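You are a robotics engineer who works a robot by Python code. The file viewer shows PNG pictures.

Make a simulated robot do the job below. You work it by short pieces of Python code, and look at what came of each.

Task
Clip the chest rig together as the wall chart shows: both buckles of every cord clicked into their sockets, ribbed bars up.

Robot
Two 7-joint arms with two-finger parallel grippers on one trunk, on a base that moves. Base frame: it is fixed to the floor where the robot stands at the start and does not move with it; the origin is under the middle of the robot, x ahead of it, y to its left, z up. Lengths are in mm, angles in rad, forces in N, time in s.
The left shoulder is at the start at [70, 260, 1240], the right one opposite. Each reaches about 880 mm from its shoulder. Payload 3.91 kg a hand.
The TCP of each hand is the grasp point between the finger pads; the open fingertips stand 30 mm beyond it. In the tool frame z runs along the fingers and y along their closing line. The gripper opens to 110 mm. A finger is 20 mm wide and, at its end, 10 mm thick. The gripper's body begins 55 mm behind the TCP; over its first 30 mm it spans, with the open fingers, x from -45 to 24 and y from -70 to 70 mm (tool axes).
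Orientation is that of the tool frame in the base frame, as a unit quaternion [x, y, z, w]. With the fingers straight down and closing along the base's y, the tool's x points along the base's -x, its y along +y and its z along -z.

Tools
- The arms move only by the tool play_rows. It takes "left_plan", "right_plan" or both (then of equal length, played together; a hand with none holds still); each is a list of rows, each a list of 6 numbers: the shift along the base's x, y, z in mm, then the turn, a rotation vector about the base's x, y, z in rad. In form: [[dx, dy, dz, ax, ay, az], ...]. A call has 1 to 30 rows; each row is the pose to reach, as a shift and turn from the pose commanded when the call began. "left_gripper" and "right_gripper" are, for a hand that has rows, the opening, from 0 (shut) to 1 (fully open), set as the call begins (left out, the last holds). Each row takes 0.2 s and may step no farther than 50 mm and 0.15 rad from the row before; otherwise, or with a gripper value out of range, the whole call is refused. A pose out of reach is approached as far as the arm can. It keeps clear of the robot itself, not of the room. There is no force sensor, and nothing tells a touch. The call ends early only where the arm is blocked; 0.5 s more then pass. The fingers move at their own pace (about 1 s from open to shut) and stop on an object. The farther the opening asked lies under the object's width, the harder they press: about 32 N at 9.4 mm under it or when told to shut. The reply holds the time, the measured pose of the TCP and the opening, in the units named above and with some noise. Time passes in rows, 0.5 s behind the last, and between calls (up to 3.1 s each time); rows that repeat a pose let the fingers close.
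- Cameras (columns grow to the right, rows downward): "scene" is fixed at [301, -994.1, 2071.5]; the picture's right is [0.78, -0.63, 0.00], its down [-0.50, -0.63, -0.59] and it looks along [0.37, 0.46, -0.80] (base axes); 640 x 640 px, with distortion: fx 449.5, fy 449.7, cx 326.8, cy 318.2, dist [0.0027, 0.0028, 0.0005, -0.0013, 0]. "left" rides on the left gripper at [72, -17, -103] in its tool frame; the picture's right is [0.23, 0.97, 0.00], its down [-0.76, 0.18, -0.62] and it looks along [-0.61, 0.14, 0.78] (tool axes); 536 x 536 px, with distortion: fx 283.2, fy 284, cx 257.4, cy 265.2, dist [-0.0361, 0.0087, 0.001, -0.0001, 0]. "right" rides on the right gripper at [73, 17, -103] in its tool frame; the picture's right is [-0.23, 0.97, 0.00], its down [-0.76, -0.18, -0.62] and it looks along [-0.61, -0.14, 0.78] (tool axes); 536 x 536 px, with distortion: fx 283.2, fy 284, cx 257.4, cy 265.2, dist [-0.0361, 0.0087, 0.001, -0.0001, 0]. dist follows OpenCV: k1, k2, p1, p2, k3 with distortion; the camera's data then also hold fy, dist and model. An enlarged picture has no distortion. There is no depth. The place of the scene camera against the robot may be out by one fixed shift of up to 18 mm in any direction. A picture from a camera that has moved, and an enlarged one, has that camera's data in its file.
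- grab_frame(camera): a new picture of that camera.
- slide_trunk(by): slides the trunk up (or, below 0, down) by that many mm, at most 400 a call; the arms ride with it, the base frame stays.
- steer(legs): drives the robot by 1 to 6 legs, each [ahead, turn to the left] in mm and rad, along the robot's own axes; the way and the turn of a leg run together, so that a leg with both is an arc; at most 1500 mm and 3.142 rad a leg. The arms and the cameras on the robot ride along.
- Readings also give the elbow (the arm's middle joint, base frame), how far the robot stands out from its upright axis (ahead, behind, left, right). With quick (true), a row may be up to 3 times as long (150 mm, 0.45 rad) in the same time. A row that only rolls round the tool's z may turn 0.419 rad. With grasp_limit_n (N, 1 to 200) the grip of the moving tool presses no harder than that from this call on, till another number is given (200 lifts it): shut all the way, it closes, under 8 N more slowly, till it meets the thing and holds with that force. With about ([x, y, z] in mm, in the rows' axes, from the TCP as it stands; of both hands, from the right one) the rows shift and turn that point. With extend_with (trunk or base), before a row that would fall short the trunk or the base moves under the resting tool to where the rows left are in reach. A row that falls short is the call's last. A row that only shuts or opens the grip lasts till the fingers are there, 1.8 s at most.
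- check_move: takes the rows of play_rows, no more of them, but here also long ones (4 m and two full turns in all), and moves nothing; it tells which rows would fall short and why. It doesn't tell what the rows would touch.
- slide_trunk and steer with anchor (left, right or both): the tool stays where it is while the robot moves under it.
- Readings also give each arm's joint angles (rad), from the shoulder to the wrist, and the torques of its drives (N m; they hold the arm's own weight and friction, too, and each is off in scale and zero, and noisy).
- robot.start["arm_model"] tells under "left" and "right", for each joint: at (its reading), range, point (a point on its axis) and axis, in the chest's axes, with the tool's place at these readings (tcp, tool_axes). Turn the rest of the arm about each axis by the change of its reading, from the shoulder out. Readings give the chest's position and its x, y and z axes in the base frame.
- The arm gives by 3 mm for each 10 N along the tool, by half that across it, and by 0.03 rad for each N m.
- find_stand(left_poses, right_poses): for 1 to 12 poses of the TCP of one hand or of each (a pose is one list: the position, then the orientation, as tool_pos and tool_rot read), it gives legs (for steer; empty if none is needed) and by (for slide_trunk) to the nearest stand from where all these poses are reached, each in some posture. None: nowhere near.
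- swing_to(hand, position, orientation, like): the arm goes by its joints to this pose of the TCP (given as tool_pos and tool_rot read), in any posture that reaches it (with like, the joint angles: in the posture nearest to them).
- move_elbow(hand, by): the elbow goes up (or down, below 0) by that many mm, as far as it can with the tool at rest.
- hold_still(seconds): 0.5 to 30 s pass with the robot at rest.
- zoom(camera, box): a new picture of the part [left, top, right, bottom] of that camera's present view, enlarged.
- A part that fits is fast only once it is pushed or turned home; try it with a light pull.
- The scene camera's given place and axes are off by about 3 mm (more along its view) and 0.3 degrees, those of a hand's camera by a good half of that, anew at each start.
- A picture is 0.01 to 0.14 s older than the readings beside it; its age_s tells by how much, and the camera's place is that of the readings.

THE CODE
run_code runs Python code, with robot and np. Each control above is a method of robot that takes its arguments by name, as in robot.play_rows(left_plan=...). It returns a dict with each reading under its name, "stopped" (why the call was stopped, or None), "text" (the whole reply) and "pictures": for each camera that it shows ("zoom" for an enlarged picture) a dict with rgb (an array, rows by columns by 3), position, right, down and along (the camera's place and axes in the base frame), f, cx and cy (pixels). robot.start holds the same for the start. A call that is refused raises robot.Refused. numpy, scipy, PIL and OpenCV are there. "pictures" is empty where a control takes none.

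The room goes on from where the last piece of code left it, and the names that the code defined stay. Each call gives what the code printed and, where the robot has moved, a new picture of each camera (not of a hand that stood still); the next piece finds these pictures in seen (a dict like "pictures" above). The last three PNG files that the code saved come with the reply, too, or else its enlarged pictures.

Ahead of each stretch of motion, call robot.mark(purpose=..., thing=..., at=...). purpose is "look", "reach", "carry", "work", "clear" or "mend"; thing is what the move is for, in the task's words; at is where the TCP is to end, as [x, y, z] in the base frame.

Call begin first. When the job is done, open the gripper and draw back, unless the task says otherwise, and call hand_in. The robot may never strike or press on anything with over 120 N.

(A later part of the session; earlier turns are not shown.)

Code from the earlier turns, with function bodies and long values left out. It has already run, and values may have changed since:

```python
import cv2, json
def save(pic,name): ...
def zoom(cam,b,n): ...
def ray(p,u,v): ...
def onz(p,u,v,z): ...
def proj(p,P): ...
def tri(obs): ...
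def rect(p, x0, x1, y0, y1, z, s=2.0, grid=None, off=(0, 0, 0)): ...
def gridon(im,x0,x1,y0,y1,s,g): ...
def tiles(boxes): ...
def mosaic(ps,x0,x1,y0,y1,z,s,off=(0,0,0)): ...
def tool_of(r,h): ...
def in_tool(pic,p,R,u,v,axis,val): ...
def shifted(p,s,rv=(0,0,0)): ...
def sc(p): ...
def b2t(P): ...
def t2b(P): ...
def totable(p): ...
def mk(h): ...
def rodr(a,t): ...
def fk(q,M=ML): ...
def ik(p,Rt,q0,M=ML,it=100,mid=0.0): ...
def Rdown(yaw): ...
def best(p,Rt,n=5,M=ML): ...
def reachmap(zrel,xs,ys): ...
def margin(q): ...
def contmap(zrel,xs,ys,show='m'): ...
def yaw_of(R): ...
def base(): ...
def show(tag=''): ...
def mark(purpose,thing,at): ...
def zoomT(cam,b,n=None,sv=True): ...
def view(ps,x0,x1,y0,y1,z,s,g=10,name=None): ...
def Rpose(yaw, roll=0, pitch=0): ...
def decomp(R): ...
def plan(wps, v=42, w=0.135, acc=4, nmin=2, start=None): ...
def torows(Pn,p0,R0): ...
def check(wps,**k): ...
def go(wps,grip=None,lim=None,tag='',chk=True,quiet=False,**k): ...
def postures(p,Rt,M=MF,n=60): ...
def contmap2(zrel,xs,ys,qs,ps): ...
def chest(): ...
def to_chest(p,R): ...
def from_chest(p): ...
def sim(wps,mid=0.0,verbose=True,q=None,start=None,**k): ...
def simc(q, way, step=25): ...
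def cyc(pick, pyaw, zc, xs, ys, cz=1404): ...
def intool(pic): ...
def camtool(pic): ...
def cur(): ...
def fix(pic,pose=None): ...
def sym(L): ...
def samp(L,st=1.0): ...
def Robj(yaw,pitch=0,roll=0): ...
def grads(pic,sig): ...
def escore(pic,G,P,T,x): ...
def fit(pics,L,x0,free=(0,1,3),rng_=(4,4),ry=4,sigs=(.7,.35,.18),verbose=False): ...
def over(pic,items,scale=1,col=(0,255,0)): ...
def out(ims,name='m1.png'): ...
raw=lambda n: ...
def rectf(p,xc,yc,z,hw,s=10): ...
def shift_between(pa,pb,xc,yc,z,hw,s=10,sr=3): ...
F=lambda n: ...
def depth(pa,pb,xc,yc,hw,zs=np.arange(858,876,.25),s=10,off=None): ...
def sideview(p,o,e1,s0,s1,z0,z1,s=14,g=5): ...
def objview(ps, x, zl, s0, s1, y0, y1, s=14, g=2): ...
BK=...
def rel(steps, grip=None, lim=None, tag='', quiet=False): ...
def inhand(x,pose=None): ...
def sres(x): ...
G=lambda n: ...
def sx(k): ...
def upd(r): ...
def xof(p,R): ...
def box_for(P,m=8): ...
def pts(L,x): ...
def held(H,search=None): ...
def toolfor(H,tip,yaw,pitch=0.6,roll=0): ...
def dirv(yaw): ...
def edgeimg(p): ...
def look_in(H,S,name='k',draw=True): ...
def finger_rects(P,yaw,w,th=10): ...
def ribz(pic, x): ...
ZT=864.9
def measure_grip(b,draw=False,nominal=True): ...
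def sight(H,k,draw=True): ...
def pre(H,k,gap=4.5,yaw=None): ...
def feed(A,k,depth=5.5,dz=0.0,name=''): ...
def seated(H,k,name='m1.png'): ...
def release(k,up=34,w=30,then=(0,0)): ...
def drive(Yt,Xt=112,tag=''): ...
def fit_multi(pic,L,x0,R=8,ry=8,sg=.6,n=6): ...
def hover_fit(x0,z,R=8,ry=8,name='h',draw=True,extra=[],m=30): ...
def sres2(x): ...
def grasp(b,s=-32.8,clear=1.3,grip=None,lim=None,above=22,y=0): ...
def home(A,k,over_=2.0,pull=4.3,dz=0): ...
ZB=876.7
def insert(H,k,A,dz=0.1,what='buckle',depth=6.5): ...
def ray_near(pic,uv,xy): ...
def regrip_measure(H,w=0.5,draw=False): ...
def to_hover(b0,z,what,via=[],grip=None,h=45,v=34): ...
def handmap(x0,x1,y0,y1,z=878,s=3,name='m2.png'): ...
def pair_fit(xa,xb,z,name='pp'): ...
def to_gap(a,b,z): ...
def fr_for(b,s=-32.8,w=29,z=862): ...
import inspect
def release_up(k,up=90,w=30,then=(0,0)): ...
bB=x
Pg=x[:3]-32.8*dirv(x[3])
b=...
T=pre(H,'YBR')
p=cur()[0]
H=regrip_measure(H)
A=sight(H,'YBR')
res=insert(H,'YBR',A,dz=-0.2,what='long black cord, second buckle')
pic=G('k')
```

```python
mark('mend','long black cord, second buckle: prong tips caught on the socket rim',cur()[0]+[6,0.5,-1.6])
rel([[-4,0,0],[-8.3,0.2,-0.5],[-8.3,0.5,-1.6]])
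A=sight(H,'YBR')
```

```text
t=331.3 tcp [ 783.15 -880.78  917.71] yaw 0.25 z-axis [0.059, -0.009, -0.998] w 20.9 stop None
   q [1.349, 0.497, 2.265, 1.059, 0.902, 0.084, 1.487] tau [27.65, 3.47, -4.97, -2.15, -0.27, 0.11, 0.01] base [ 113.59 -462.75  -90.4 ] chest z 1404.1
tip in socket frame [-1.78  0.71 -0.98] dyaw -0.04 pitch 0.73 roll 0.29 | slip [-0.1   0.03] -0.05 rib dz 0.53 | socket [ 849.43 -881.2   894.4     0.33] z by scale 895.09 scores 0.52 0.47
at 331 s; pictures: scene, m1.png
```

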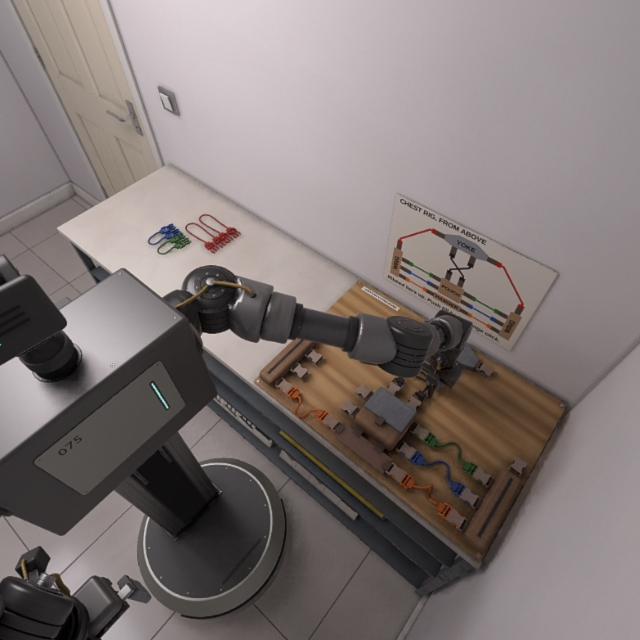

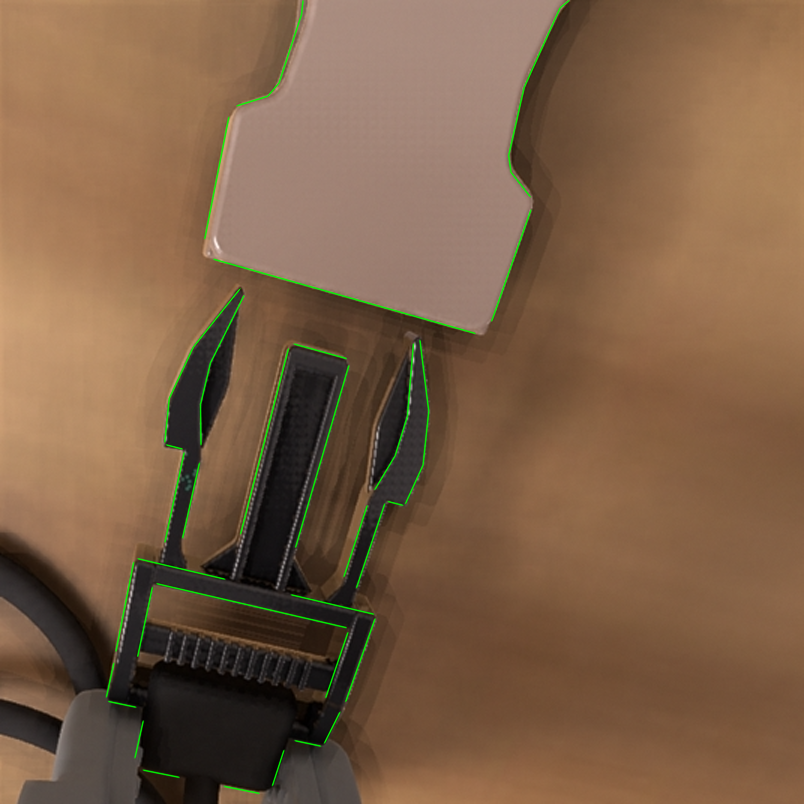

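```python
A['d'][1]*=0.4
res=insert(H,'YBR',A,dz=-1.0,what='long black cord, second buckle');print(res is True)
```

```text
t=332.3 tcp [ 791.98 -881.34  918.61] yaw 0.08 z-axis [0.056, -0.009, -0.998] w 20.9 stop None
   q [1.34, 0.525, 2.276, 1.009, 0.909, 0.11, 1.497] tau [27.22, 4.66, -5.05, -2.88, -0.77, -0.07, 0.04] base [ 113.59 -462.75  -90.52] chest z 1403.1
tip in socket frame [ 6.61 -0.51 -0.28] dyaw -0.25 pitch 0.56 roll 0.31 | slip [-0.06 -0.06] -0.10 rib dz 0.53 | socket [ 849.84 -880.85  894.4     0.05] z by scale 895.36 scores 0.44 0.55
 t=334.3 tcp [ 815.33 -880.89  917.66] yaw 0.11 z-axis [0.064, -0.011, -0.998] w 20.9 stop None
   q [1.314, 0.595, 2.3, 0.888, 0.913, 0.164, 1.524] tau [24.66, 2.99, -3.44, -2.02, 0.98, 0.49, 0.06] base [ 113.59 -462.75  -90.4 ] chest z 1403.9
seated: tip in socket frame [30.6  -0.26 -0.71] slip [ 0.14 -0.14] socket [ 849.58 -880.7   894.4     0.19] z by scale 893.72
True
at 334 s; pictures: scene, left, m1.png
```

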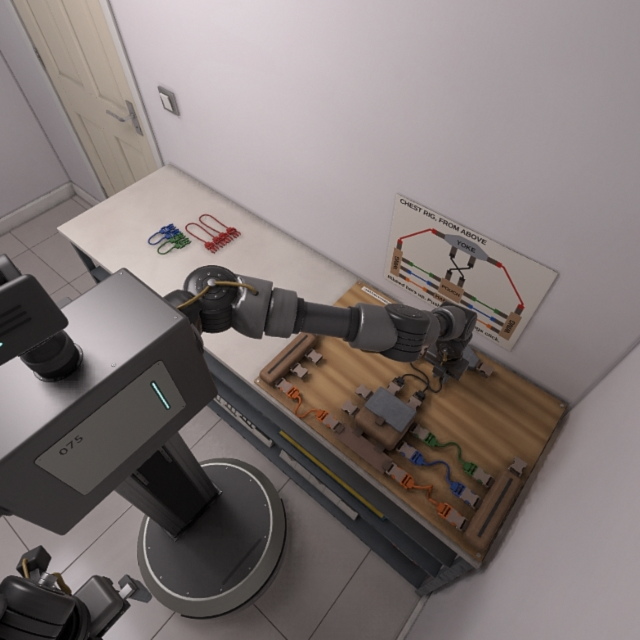

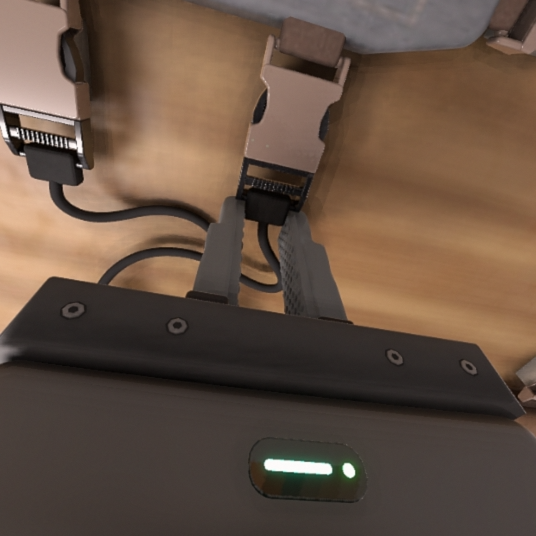

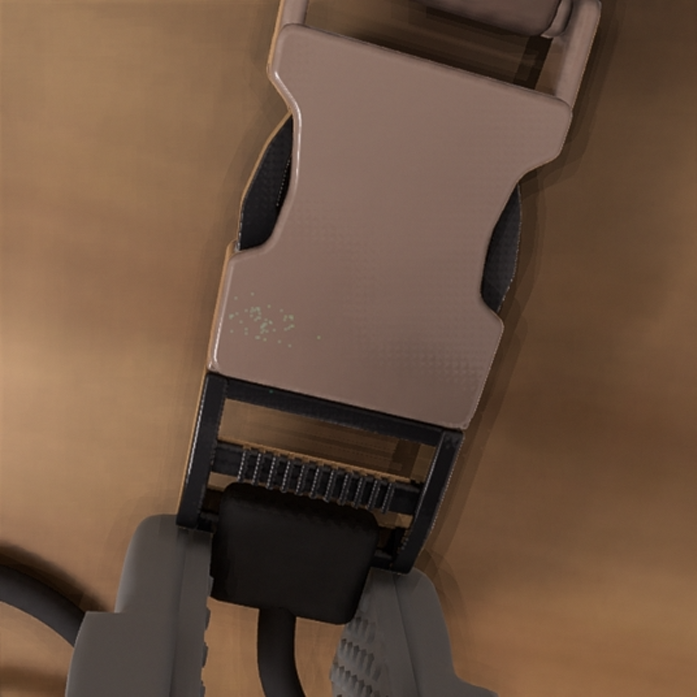

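```python
pic=G('k');K=[]
for x0 in [(719,284,-6),(714,244,-6),(711,215,-6),(706,175,-6)]:
    x,s=fit_multi(pic,BK,np.array([x0[0],x0[1],ZT,x0[2],-2.5,0.]),5,6);print(x,'%.2f'%s);K.append(x)
out([over(pic,[(BK,x) for x in K],1.3)],'m1.png')
mid=(K[1]+K[2])/2;print(mid, mid[:3]-41.5*dirv(mid[3]))
```

```text
[720.85 278.45 864.9   -6.96  -2.5    0.  ] 0.71
[715.89 239.8  864.9   -6.58  -2.5    0.  ] 0.66
[712.24 210.02 864.9   -7.9   -2.5    0.  ] 0.62
[707.3  171.36 864.9   -7.    -2.5    0.  ] 0.68
[714.06 224.91 864.9   -7.24  -2.5    0.  ] [672.89 230.14 864.9 ]
at 334 s; pictures: m1.png
```

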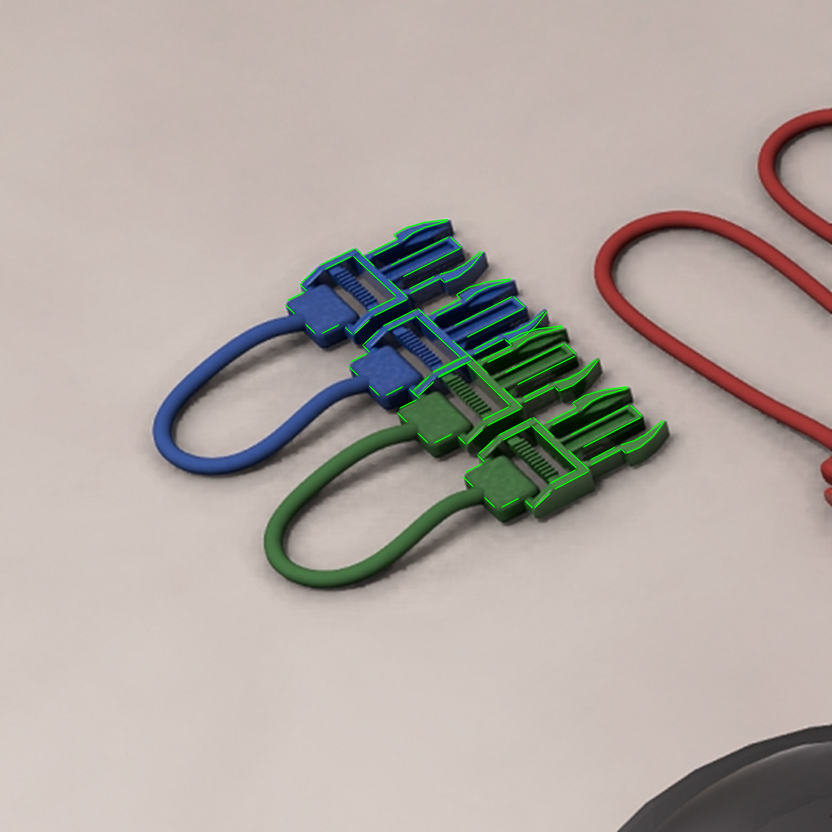

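```python
release_up('YBR',up=90,then=(-30,70))
Ph=mid[:3]-41.5*dirv(mid[3]);Ph[2]=932
mark('reach','gap between the jammed blue and green cords',[Ph[0],Ph[1],ZT+26.4])
drive(130)
go([([700,130,985],mid[3]+1),(Ph,mid[3])],v=40,grip=0)
a,b=pair_fit(K[1],K[2],ZT)
out([over(F('pp'),[(BK,a),(BK,b)],1.5)])
```

```text
[[-592.7523710480477, 0.009051946916636777]]
 t=339.9 tcp [ 788.79 -213.3  1008.56] yaw 0.76 z-axis [0.06, -0.006, -0.998] w 29.7 stop None
   q [1.534, 0.461, 2.042, 1.491, 1.061, -0.026, 1.19] tau [24.98, 1.25, -6.18, -1.74, -0.25, 0.01, -0.03] base [113.05 127.15 -89.54] chest z 1403.6
 t=343.6 tcp [671.08 227.77 931.25] yaw -6.99 z-axis [0.0, 0.002, -1.0] w 0.1 stop None
   q [1.489, 1.625, 2.58, 1.929, 0.674, -0.281, -0.401] tau [-7.7, 1.39, -3.69, -0.21, -0.22, 0.08, 0.07] base [113.03 127.05 -89.54] chest z 1401.5
[717.07 239.32 864.9   -7.48  -2.5    0.  ] 0.49 [713.34 210.23 864.9   -7.09  -2.5    0.  ] 0.37 [  0.09 -29.32   0.  ]
at 344 s; pictures: scene, right, left, m1.png
```

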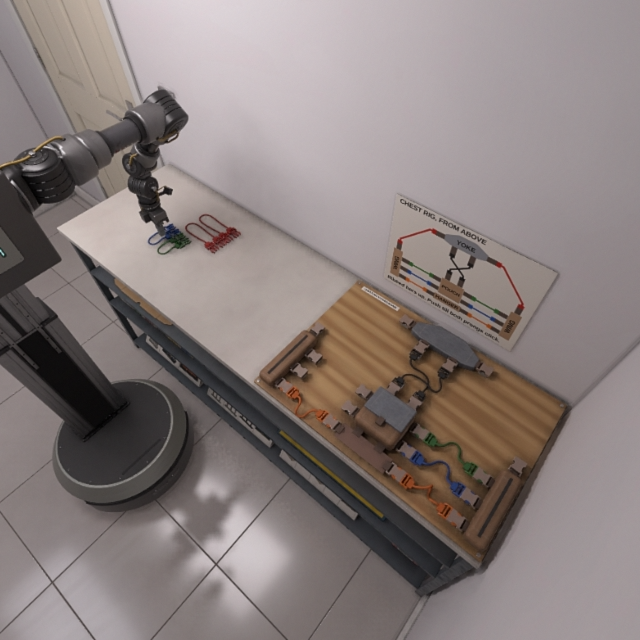

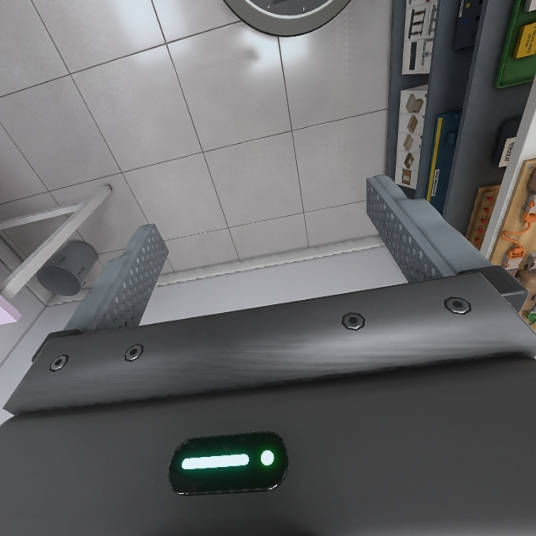

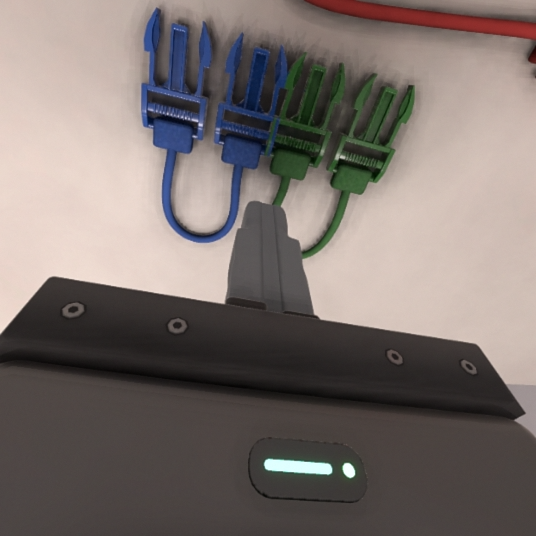

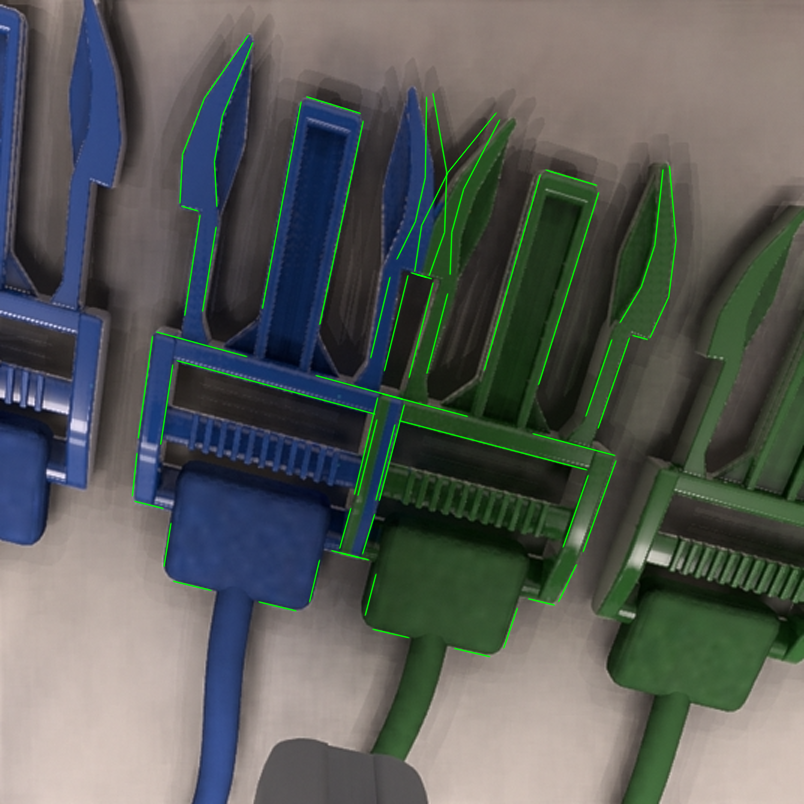

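```python
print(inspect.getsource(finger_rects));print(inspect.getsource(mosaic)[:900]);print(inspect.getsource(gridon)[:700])
zoomT('left',[170,60,370,260],'t',False)
zoomT('scene',[150,215,195,260],'k2',False)
x0,x1,y0,y1,s=630,750,180,280,8
m1=gridon(mosaic([F('t')],x0,x1,y0,y1,864.5,s),x0,x1,y0,y1,s,10)
m2=gridon(mosaic([G('k')],x0,x1,y0,y1,864.0,s),x0,x1,y0,y1,s,10)
mid=(a+b)/2;P=mid[:3]-40.8*dirv(mid[3]);print(P)
for m in (m1,m2):
    c=np.array([(P+Robj(mid[3])@[u,v,0])[:2] for u,v in[(-10,-10),(10,-10),(10,10),(-10,10)]])
    cv2.polylines(m,[np.c_[(y1-c[:,1])*s,(x1-c[:,0])*s].astype(np.int32)],True,(255,0,255),1)
out([m1,m2])
```

```text
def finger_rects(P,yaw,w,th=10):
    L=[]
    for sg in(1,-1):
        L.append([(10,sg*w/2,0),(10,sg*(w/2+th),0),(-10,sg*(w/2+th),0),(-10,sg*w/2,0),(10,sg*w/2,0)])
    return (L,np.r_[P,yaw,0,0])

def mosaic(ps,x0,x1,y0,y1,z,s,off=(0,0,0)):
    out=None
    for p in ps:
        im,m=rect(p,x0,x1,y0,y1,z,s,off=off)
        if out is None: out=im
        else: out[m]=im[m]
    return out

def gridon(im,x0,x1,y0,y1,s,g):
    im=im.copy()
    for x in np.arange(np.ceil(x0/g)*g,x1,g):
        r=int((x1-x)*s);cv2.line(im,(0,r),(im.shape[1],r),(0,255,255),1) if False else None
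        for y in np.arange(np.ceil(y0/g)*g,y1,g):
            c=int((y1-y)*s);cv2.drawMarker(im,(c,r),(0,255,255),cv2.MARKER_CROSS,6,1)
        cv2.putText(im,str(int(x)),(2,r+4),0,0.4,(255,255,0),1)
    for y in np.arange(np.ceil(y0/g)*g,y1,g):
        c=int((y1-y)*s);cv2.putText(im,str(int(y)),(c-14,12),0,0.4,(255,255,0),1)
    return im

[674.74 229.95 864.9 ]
at 344 s; pictures: m1.png
```

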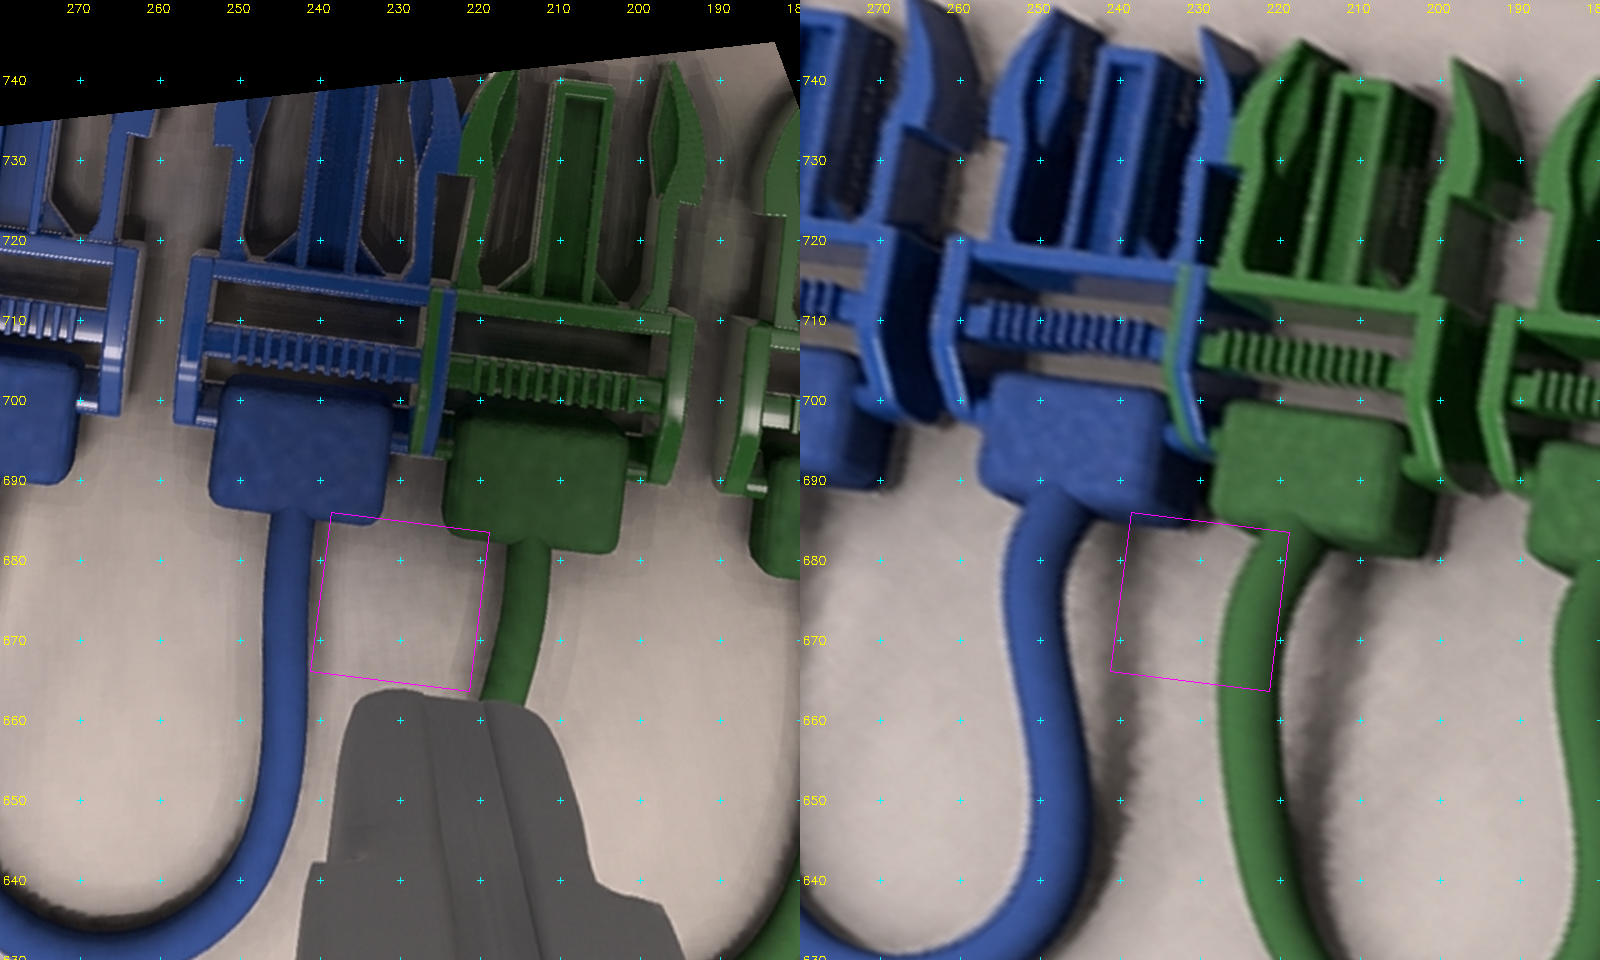

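```python
to_gap(a,b,ZT)
mark('work','ease the jammed blue and green buckles apart',cur()[0])
rel([[0,0,0]]*4,grip=7.6)
zoomT('scene',[110,185,230,305],'k')
```

```text
in gap t=345.4 tcp [676.   231.34 890.24] yaw -7.40 z-axis [-0.0, -0.0, -1.0] w 0.1 stop None
   q [1.888, 1.724, 2.327, 1.803, 0.517, -0.251, -0.394] tau [-10.25, -4.7, -3.01, -0.23, -0.09, 0.07, 0.05] base [113.03 127.05 -89.54] chest z 1404.6
 t=351.1 tcp [676.06 231.25 890.42] yaw -7.40 z-axis [0.0, -0.0, -1.0] w 0.2 stop None
   q [1.888, 1.724, 2.327, 1.803, 0.518, -0.251, -0.396] tau [-9.62, -4.1, -3.14, -0.48, -0.13, 0.14, -0.01] base [113.05 127.15 -89.54] chest z 1404.6
at 353 s; pictures: scene, left, k.png
```

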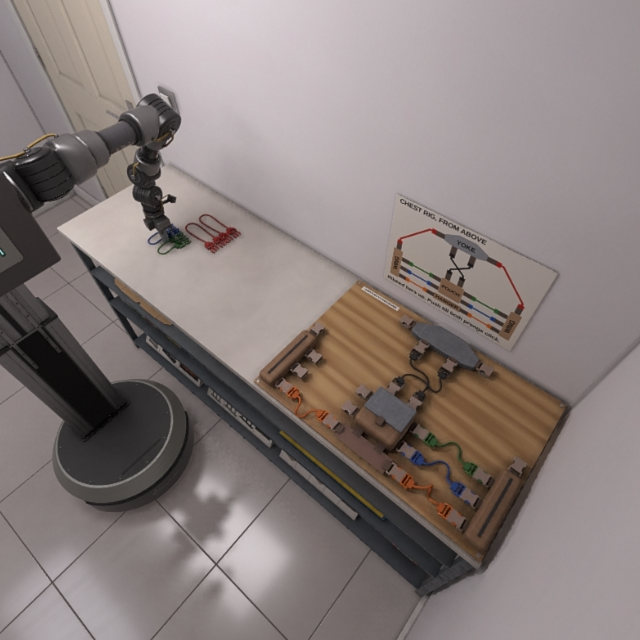

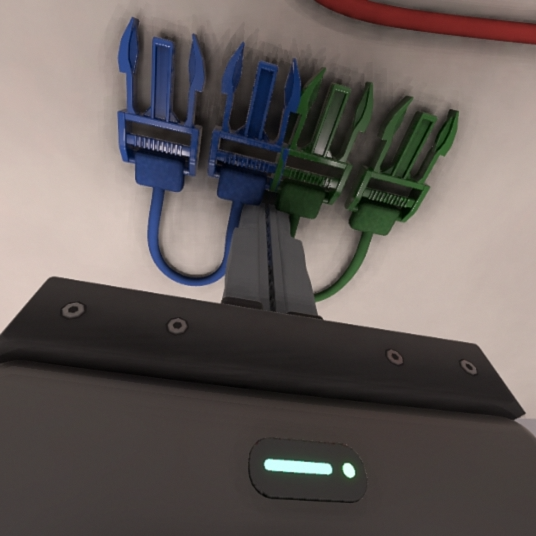

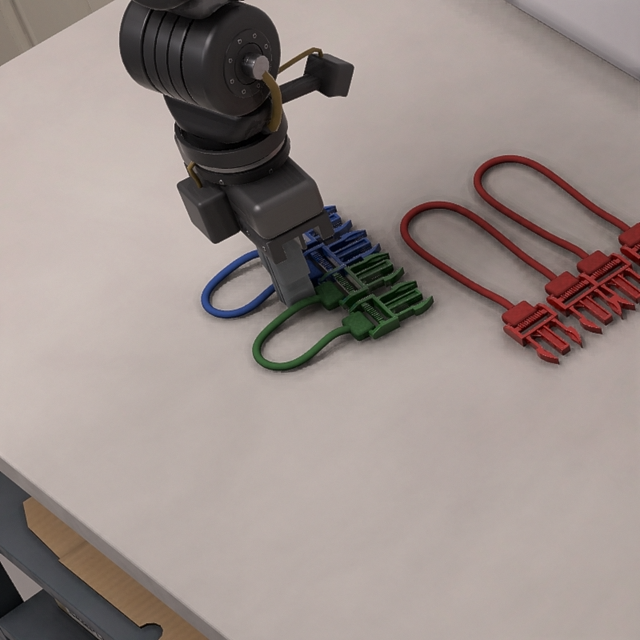

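```python
r=robot.grab_frame(camera='left');print(r['text'][:900])
zoomT('left',[190,60,370,240],'t')
```

```text
taken
at 354 s; pictures: t.png
```

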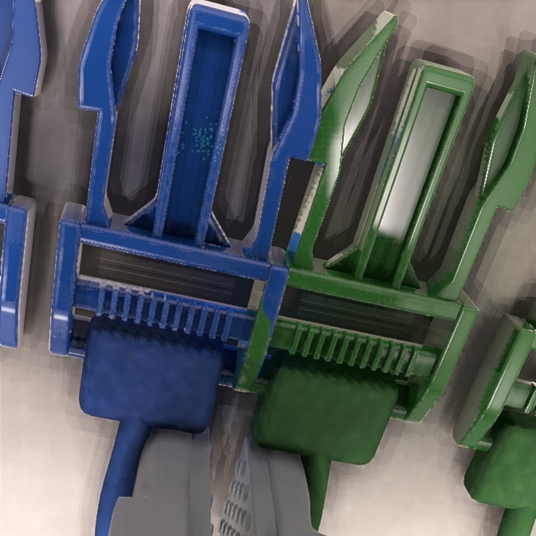

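```python
r=robot.grab_frame(camera='left');save(r['pictures']['left'],'l.png');print({k:v for k,v in r.items() if k not in('pictures',)})
zoomT('left',[190,60,370,240],'t')
```

```text
{'stopped': None, 'text': 'taken', 'taken': ''}
at 354 s; pictures: l.png, t.png
```

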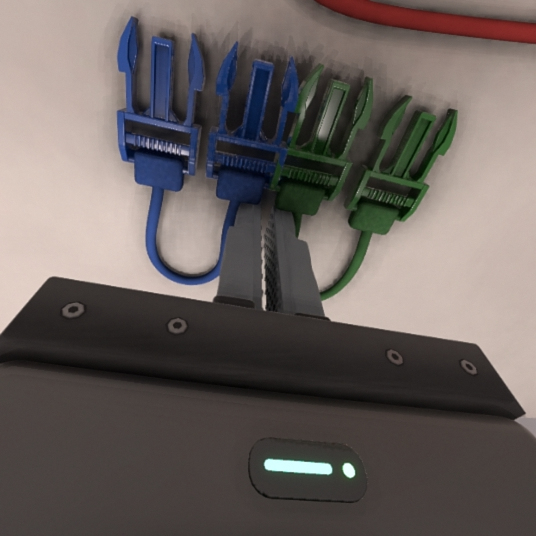

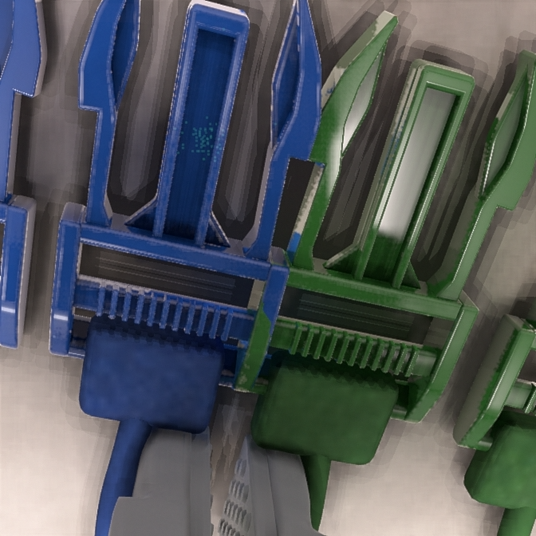

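```python
upd(robot.hold_still(seconds=0.5));show()
a2,b2=pair_fit(a,b,ZT)
out([over(F('pp'),[(BK,a2),(BK,b2)],1.5)])
```

```text
t=354.8 tcp [675.06 230.65 892.09] yaw -7.43 z-axis [-0.0, -0.002, -1.0] w 5.4 stop None
   q [1.887, 1.724, 2.327, 1.805, 0.522, -0.251, -0.396] tau [-10.0, -3.73, -3.09, -0.64, -0.28, 0.05, -0.01] base [113.03 127.05 -89.54] chest z 1404.6
[716.66 240.99 864.9   -6.02  -2.5    0.  ] 0.46 [714.07 210.69 864.9   -7.57  -2.5    0.  ] 0.37 [  0.59 -30.41   0.  ]
at 355 s; pictures: scene, left, m1.png
```

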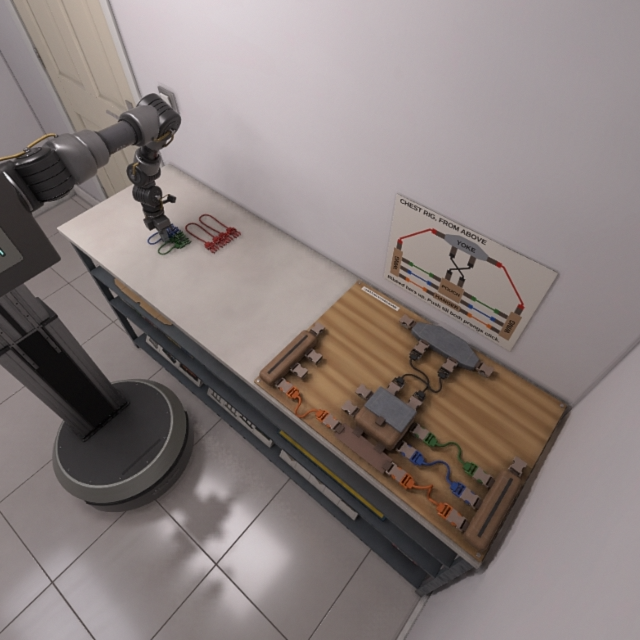

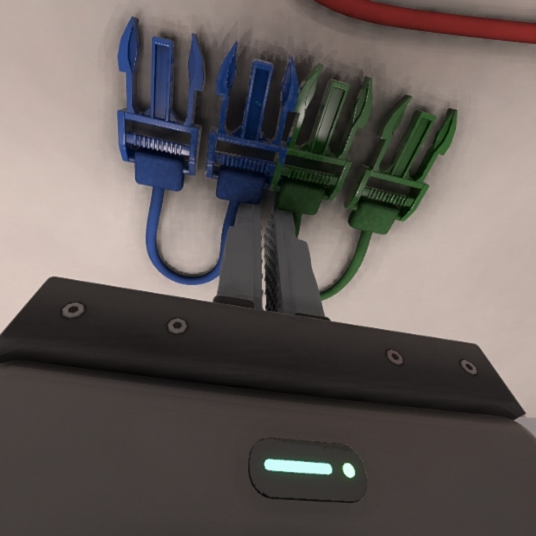

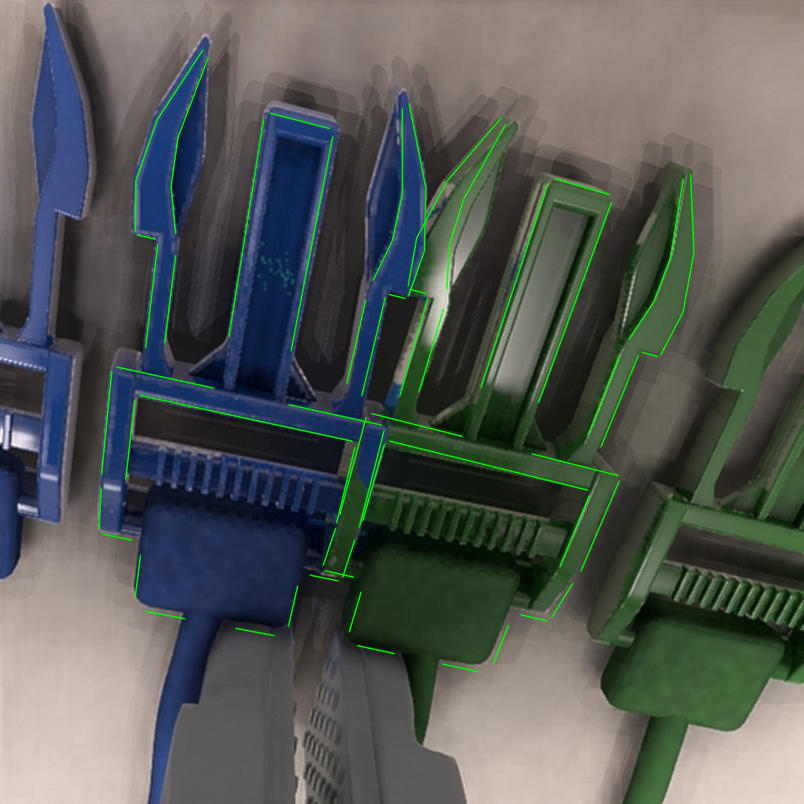

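```python
rel([[0,0,0]]*2,grip=10.7)
zoomT('scene',[100,175,240,315],'k')
```

```text
t=360.2 tcp [675.06 230.63 892.57] yaw -7.43 z-axis [0.001, -0.002, -1.0] w 6.8 stop None
   q [1.885, 1.724, 2.327, 1.805, 0.525, -0.251, -0.398] tau [-9.33, -4.42, -3.16, -0.54, -0.17, 0.12, 0.01] base [113.05 127.15 -89.54] chest z 1404.6
at 360 s; pictures: scene, k.png
```

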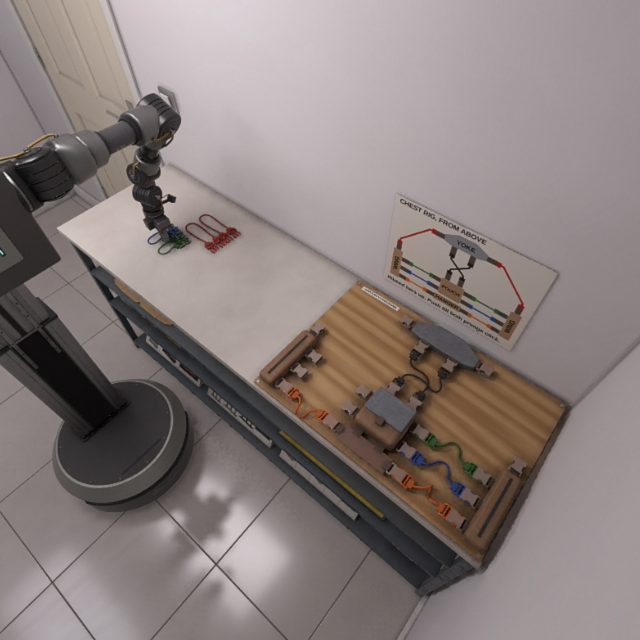

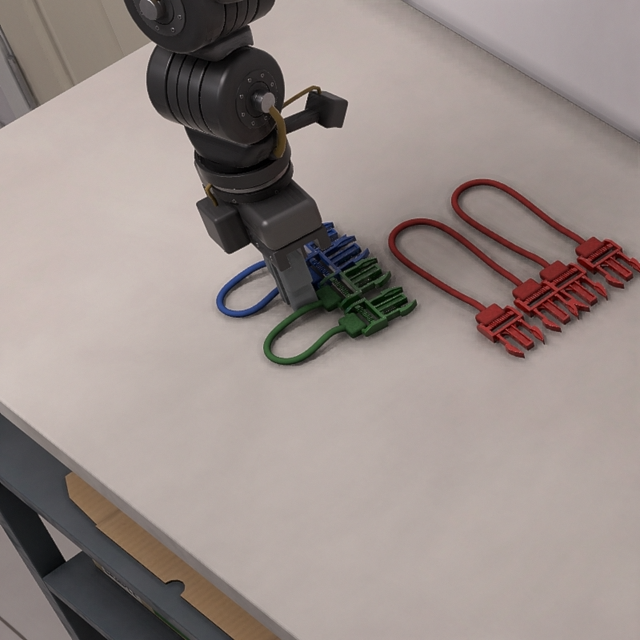

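```python
zoomT('left',[190,50,390,250],'t')
zoomT('scene',[150,215,195,260],'k2')
r=robot.grab_frame(camera='left');save(r['pictures']['left'],'l.png')
```

```text
at 360 s; pictures: t.png, k2.png, l.png
```

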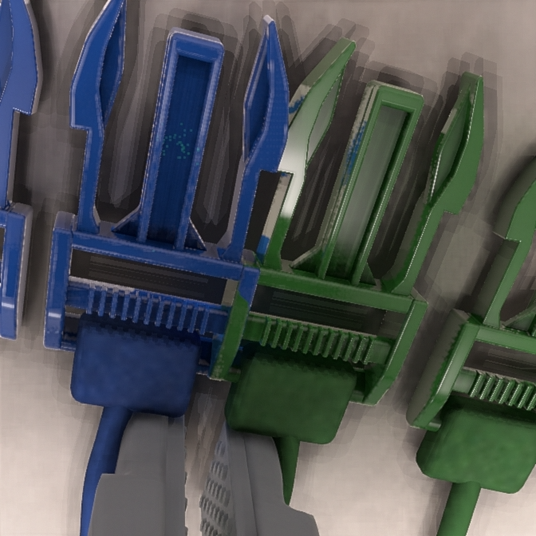

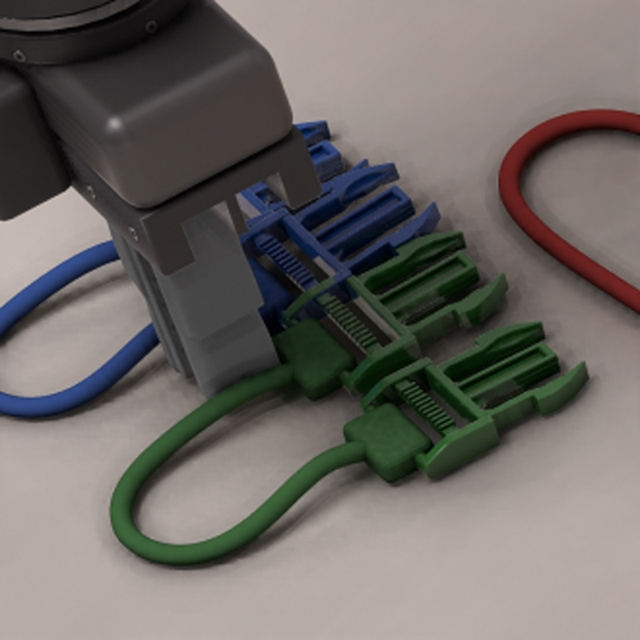

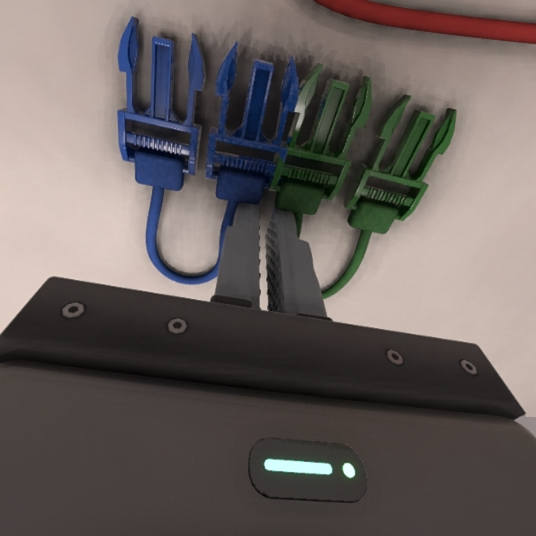

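```python
rel([[0,0,-1]]*2,grip=13.8)
zoomT('scene',[100,175,240,315],'k')
```

```text
t=360.9 tcp [676.82 230.65 890.1 ] yaw -7.41 z-axis [-0.0, -0.002, -1.0] w 13.8 stop None
   q [1.89, 1.717, 2.309, 1.81, 0.538, -0.253, -0.396] tau [-8.84, -3.98, -2.88, -0.58, -0.23, 0.16, 0.09] base [113.03 127.05 -89.54] chest z 1401.1
at 361 s; pictures: scene, left, k.png
```

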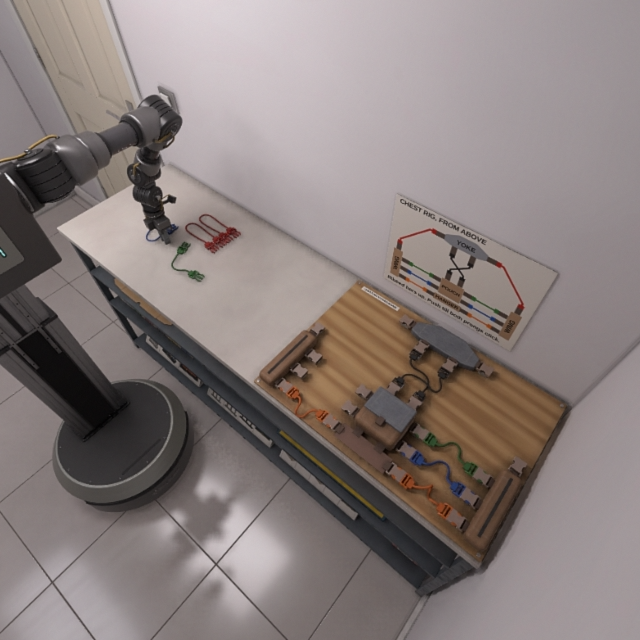

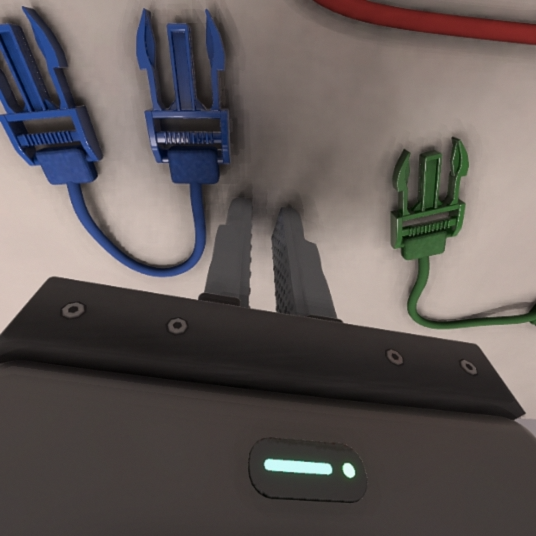

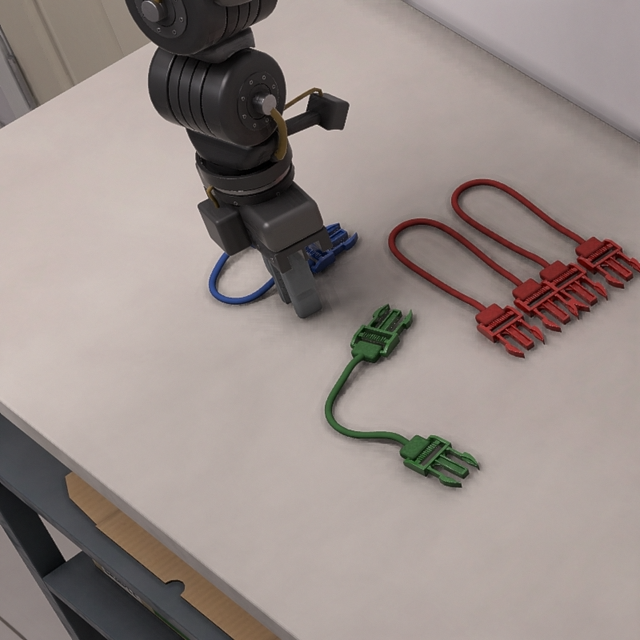

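```python
handmap(620,800,180,360,z=868,s=4)
b=hover_fit(np.array([725,256,ZT,2.]),ZT,R=8,ry=10)
```

```text
buckle [727.69 263.83 864.9    4.57  -2.5    0.  ] 0.36 | free [727.66 263.94 864.73   4.48  -2.44   2.07] 0.34 rib dz 0.45
at 361 s; pictures: m2.png, m1.png
```

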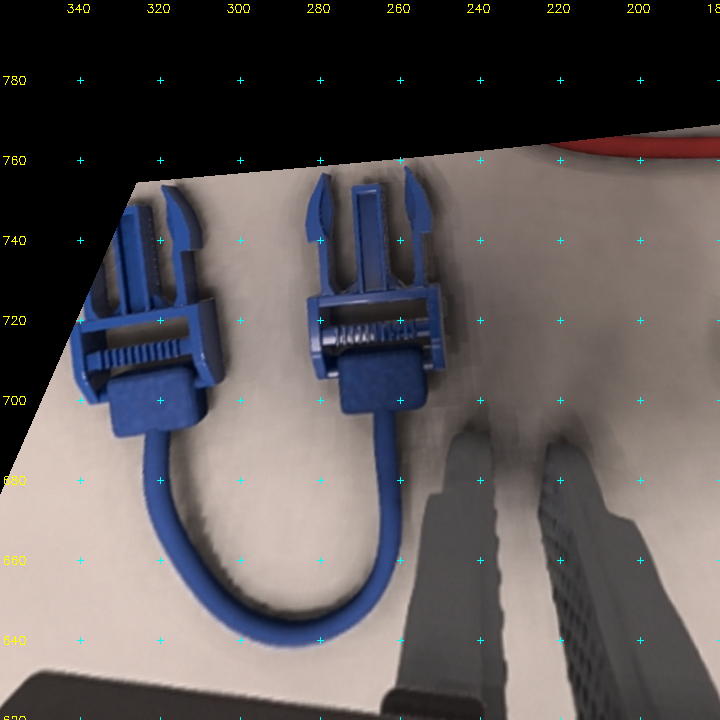

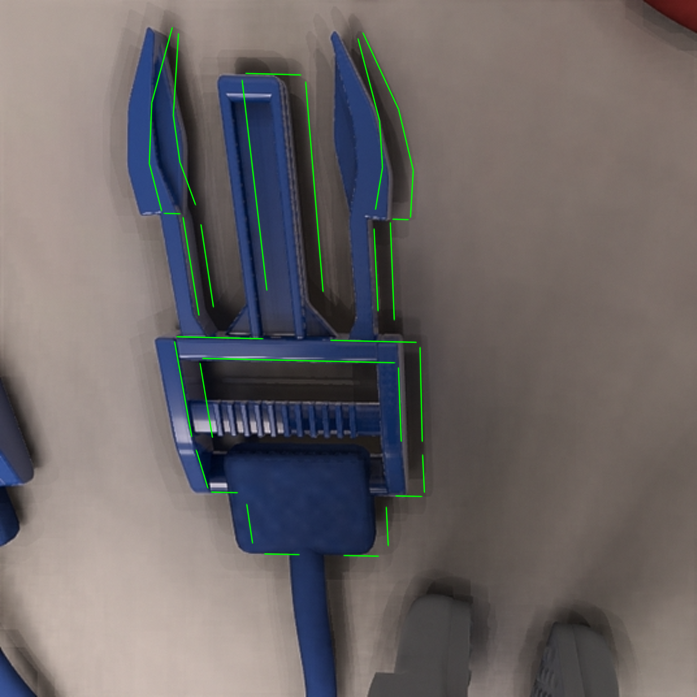

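```python
b=hover_fit(np.array([727.5,266.5,ZT,5.]),ZT,R=3,ry=4)
Pg=b[:3]+Robj(b[3])@[-33.2,0,0];Pg[2]=ZT+26.7
p=cur()[0]
wps=[(p+[0,0,22],-7),(Pg+[-2,-6,27],b[3]-2),(Pg+[0,0,16],b[3]),(Pg,b[3])]
lift=[(Pg+[0,0,14],b[3]),([690,272,985],b[3]-3),([690,250,1080],-25),([700,160,1150],-70),([735,-30,1160],-150)]
sim(wps+lift,verbose=3,v=28);print(check(wps+lift,v=28))
```

```text
buckle [727.36 266.64 864.9    4.56  -2.5    0.  ] 0.56 | free [727.21 266.8  864.33   4.81  -2.68  -0.8 ] 0.56 rib dz 0.10
1 [677. 231. 896.  -7.] [ 1.87  1.7   2.3   1.82  0.56 -0.26 -0.39] 0
4 [694. 263. 911.   4.] [ 1.8   1.71  2.27  1.76  0.66 -0.18 -0.18] 0
7 [691. 269. 955.   3.] [ 1.68  1.63  2.2   1.85  0.85 -0.19 -0.21] 0
10 [ 690.  265. 1037.   -9.] [ 1.51  1.48  2.02  2.    1.22 -0.16 -0.48] 0
13 [ 690.  240. 1096.  -32.] [ 1.58  1.38  1.72  2.13  1.44 -0.08 -0.92] 0
16 [ 696.  194. 1138.  -55.] [ 1.87  1.22  1.39  2.25  1.44  0.02 -1.3 ] 0
19 [ 702.  143. 1152.  -78.] [ 1.86  1.06  1.39  2.3   1.42  0.06 -1.6 ] 0
22 [ 711.   91. 1156. -101.] [ 1.84  0.9   1.44  2.3   1.4   0.07 -1.85] 0
25 [ 721.   36. 1159. -124.] [ 1.82  0.75  1.49  2.27  1.39  0.08 -2.06] 0
28 [ 732.  -16. 1160. -145.] [ 1.79  0.63  1.53  2.19  1.39  0.09 -2.22] 0
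30 [ 735.  -30. 1160. -150.] [ 1.79  0.6   1.54  2.17  1.39  0.1  -2.25] 0
(30, 'every row is in reach')
at 361 s; pictures: scene, m1.png
```

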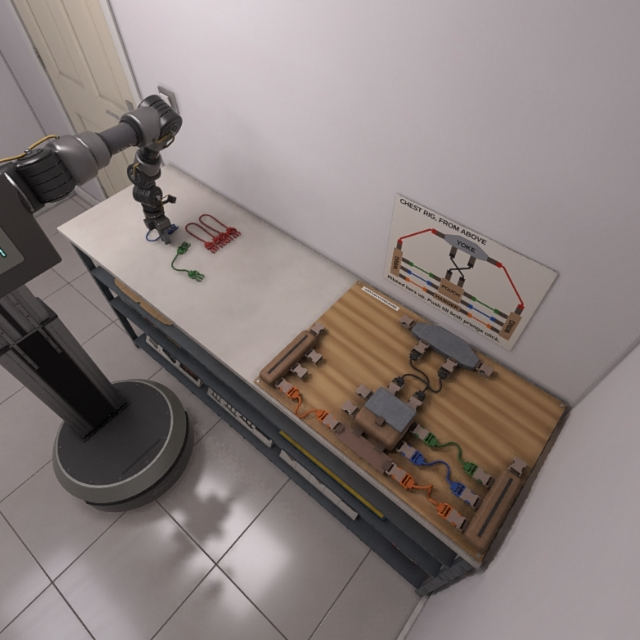

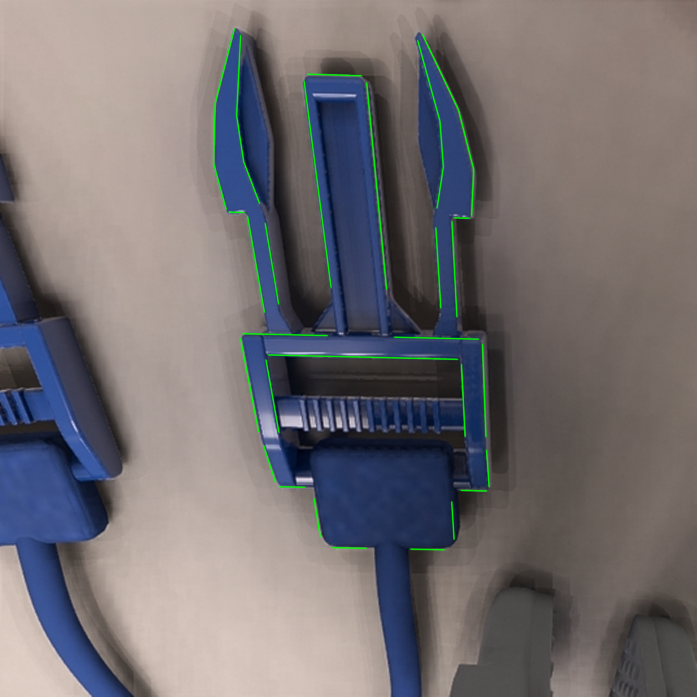

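```python
mark('reach','left blue cord, first buckle',Pg)
go([(p+[0,0,20],-7),(Pg+[-3,-8,28],b[3]-3),(Pg+[0,0,20],b[3])],v=20,grip=29,quiet=True)
b=hover_fit(b,ZT,R=3,ry=3,draw=False)
Pg=b[:3]+Robj(b[3])@[-33.2,0,0];Pg[2]=ZT+26.7
go([(Pg+[0,0,8],b[3]),(Pg,b[3])],v=18,quiet=True);rel([[0,0,0]],grip=0,tag='gripped')
H=measure_grip(b,draw=True)
T=pre(H,'PL1');print(T)
```

```text
buckle [726.78 267.2  864.9    4.71  -2.5    0.  ] 0.56 | free [726.5  267.22 864.33   4.69  -3.     1.35] 0.52 rib dz -0.23
gripped t=364.6 tcp [694.94 263.68 891.59] yaw 4.94 z-axis [0.006, 0.003, -1.0] w 21.0 stop None
   q [1.957, 1.745, 2.164, 1.703, 0.602, -0.182, -0.155] tau [-11.47, -5.17, -3.58, -0.62, 0.0, 0.07, 0.01] base [113.05 127.15 -89.54] chest z 1400.3
grip [32.74  0.02 27.89] pose [727.74 266.58 863.91   5.05  -2.21  -0.1 ] free fit [863.78   5.04  -2.02  -0.2 ] 0.61
(array([ 566.93, -648.  ,  919.88]), np.float64(-89.96434169476022), np.float64(0.2723029688433683), np.float64(3.387809060197474))
at 365 s; pictures: scene, left, m1.png
```

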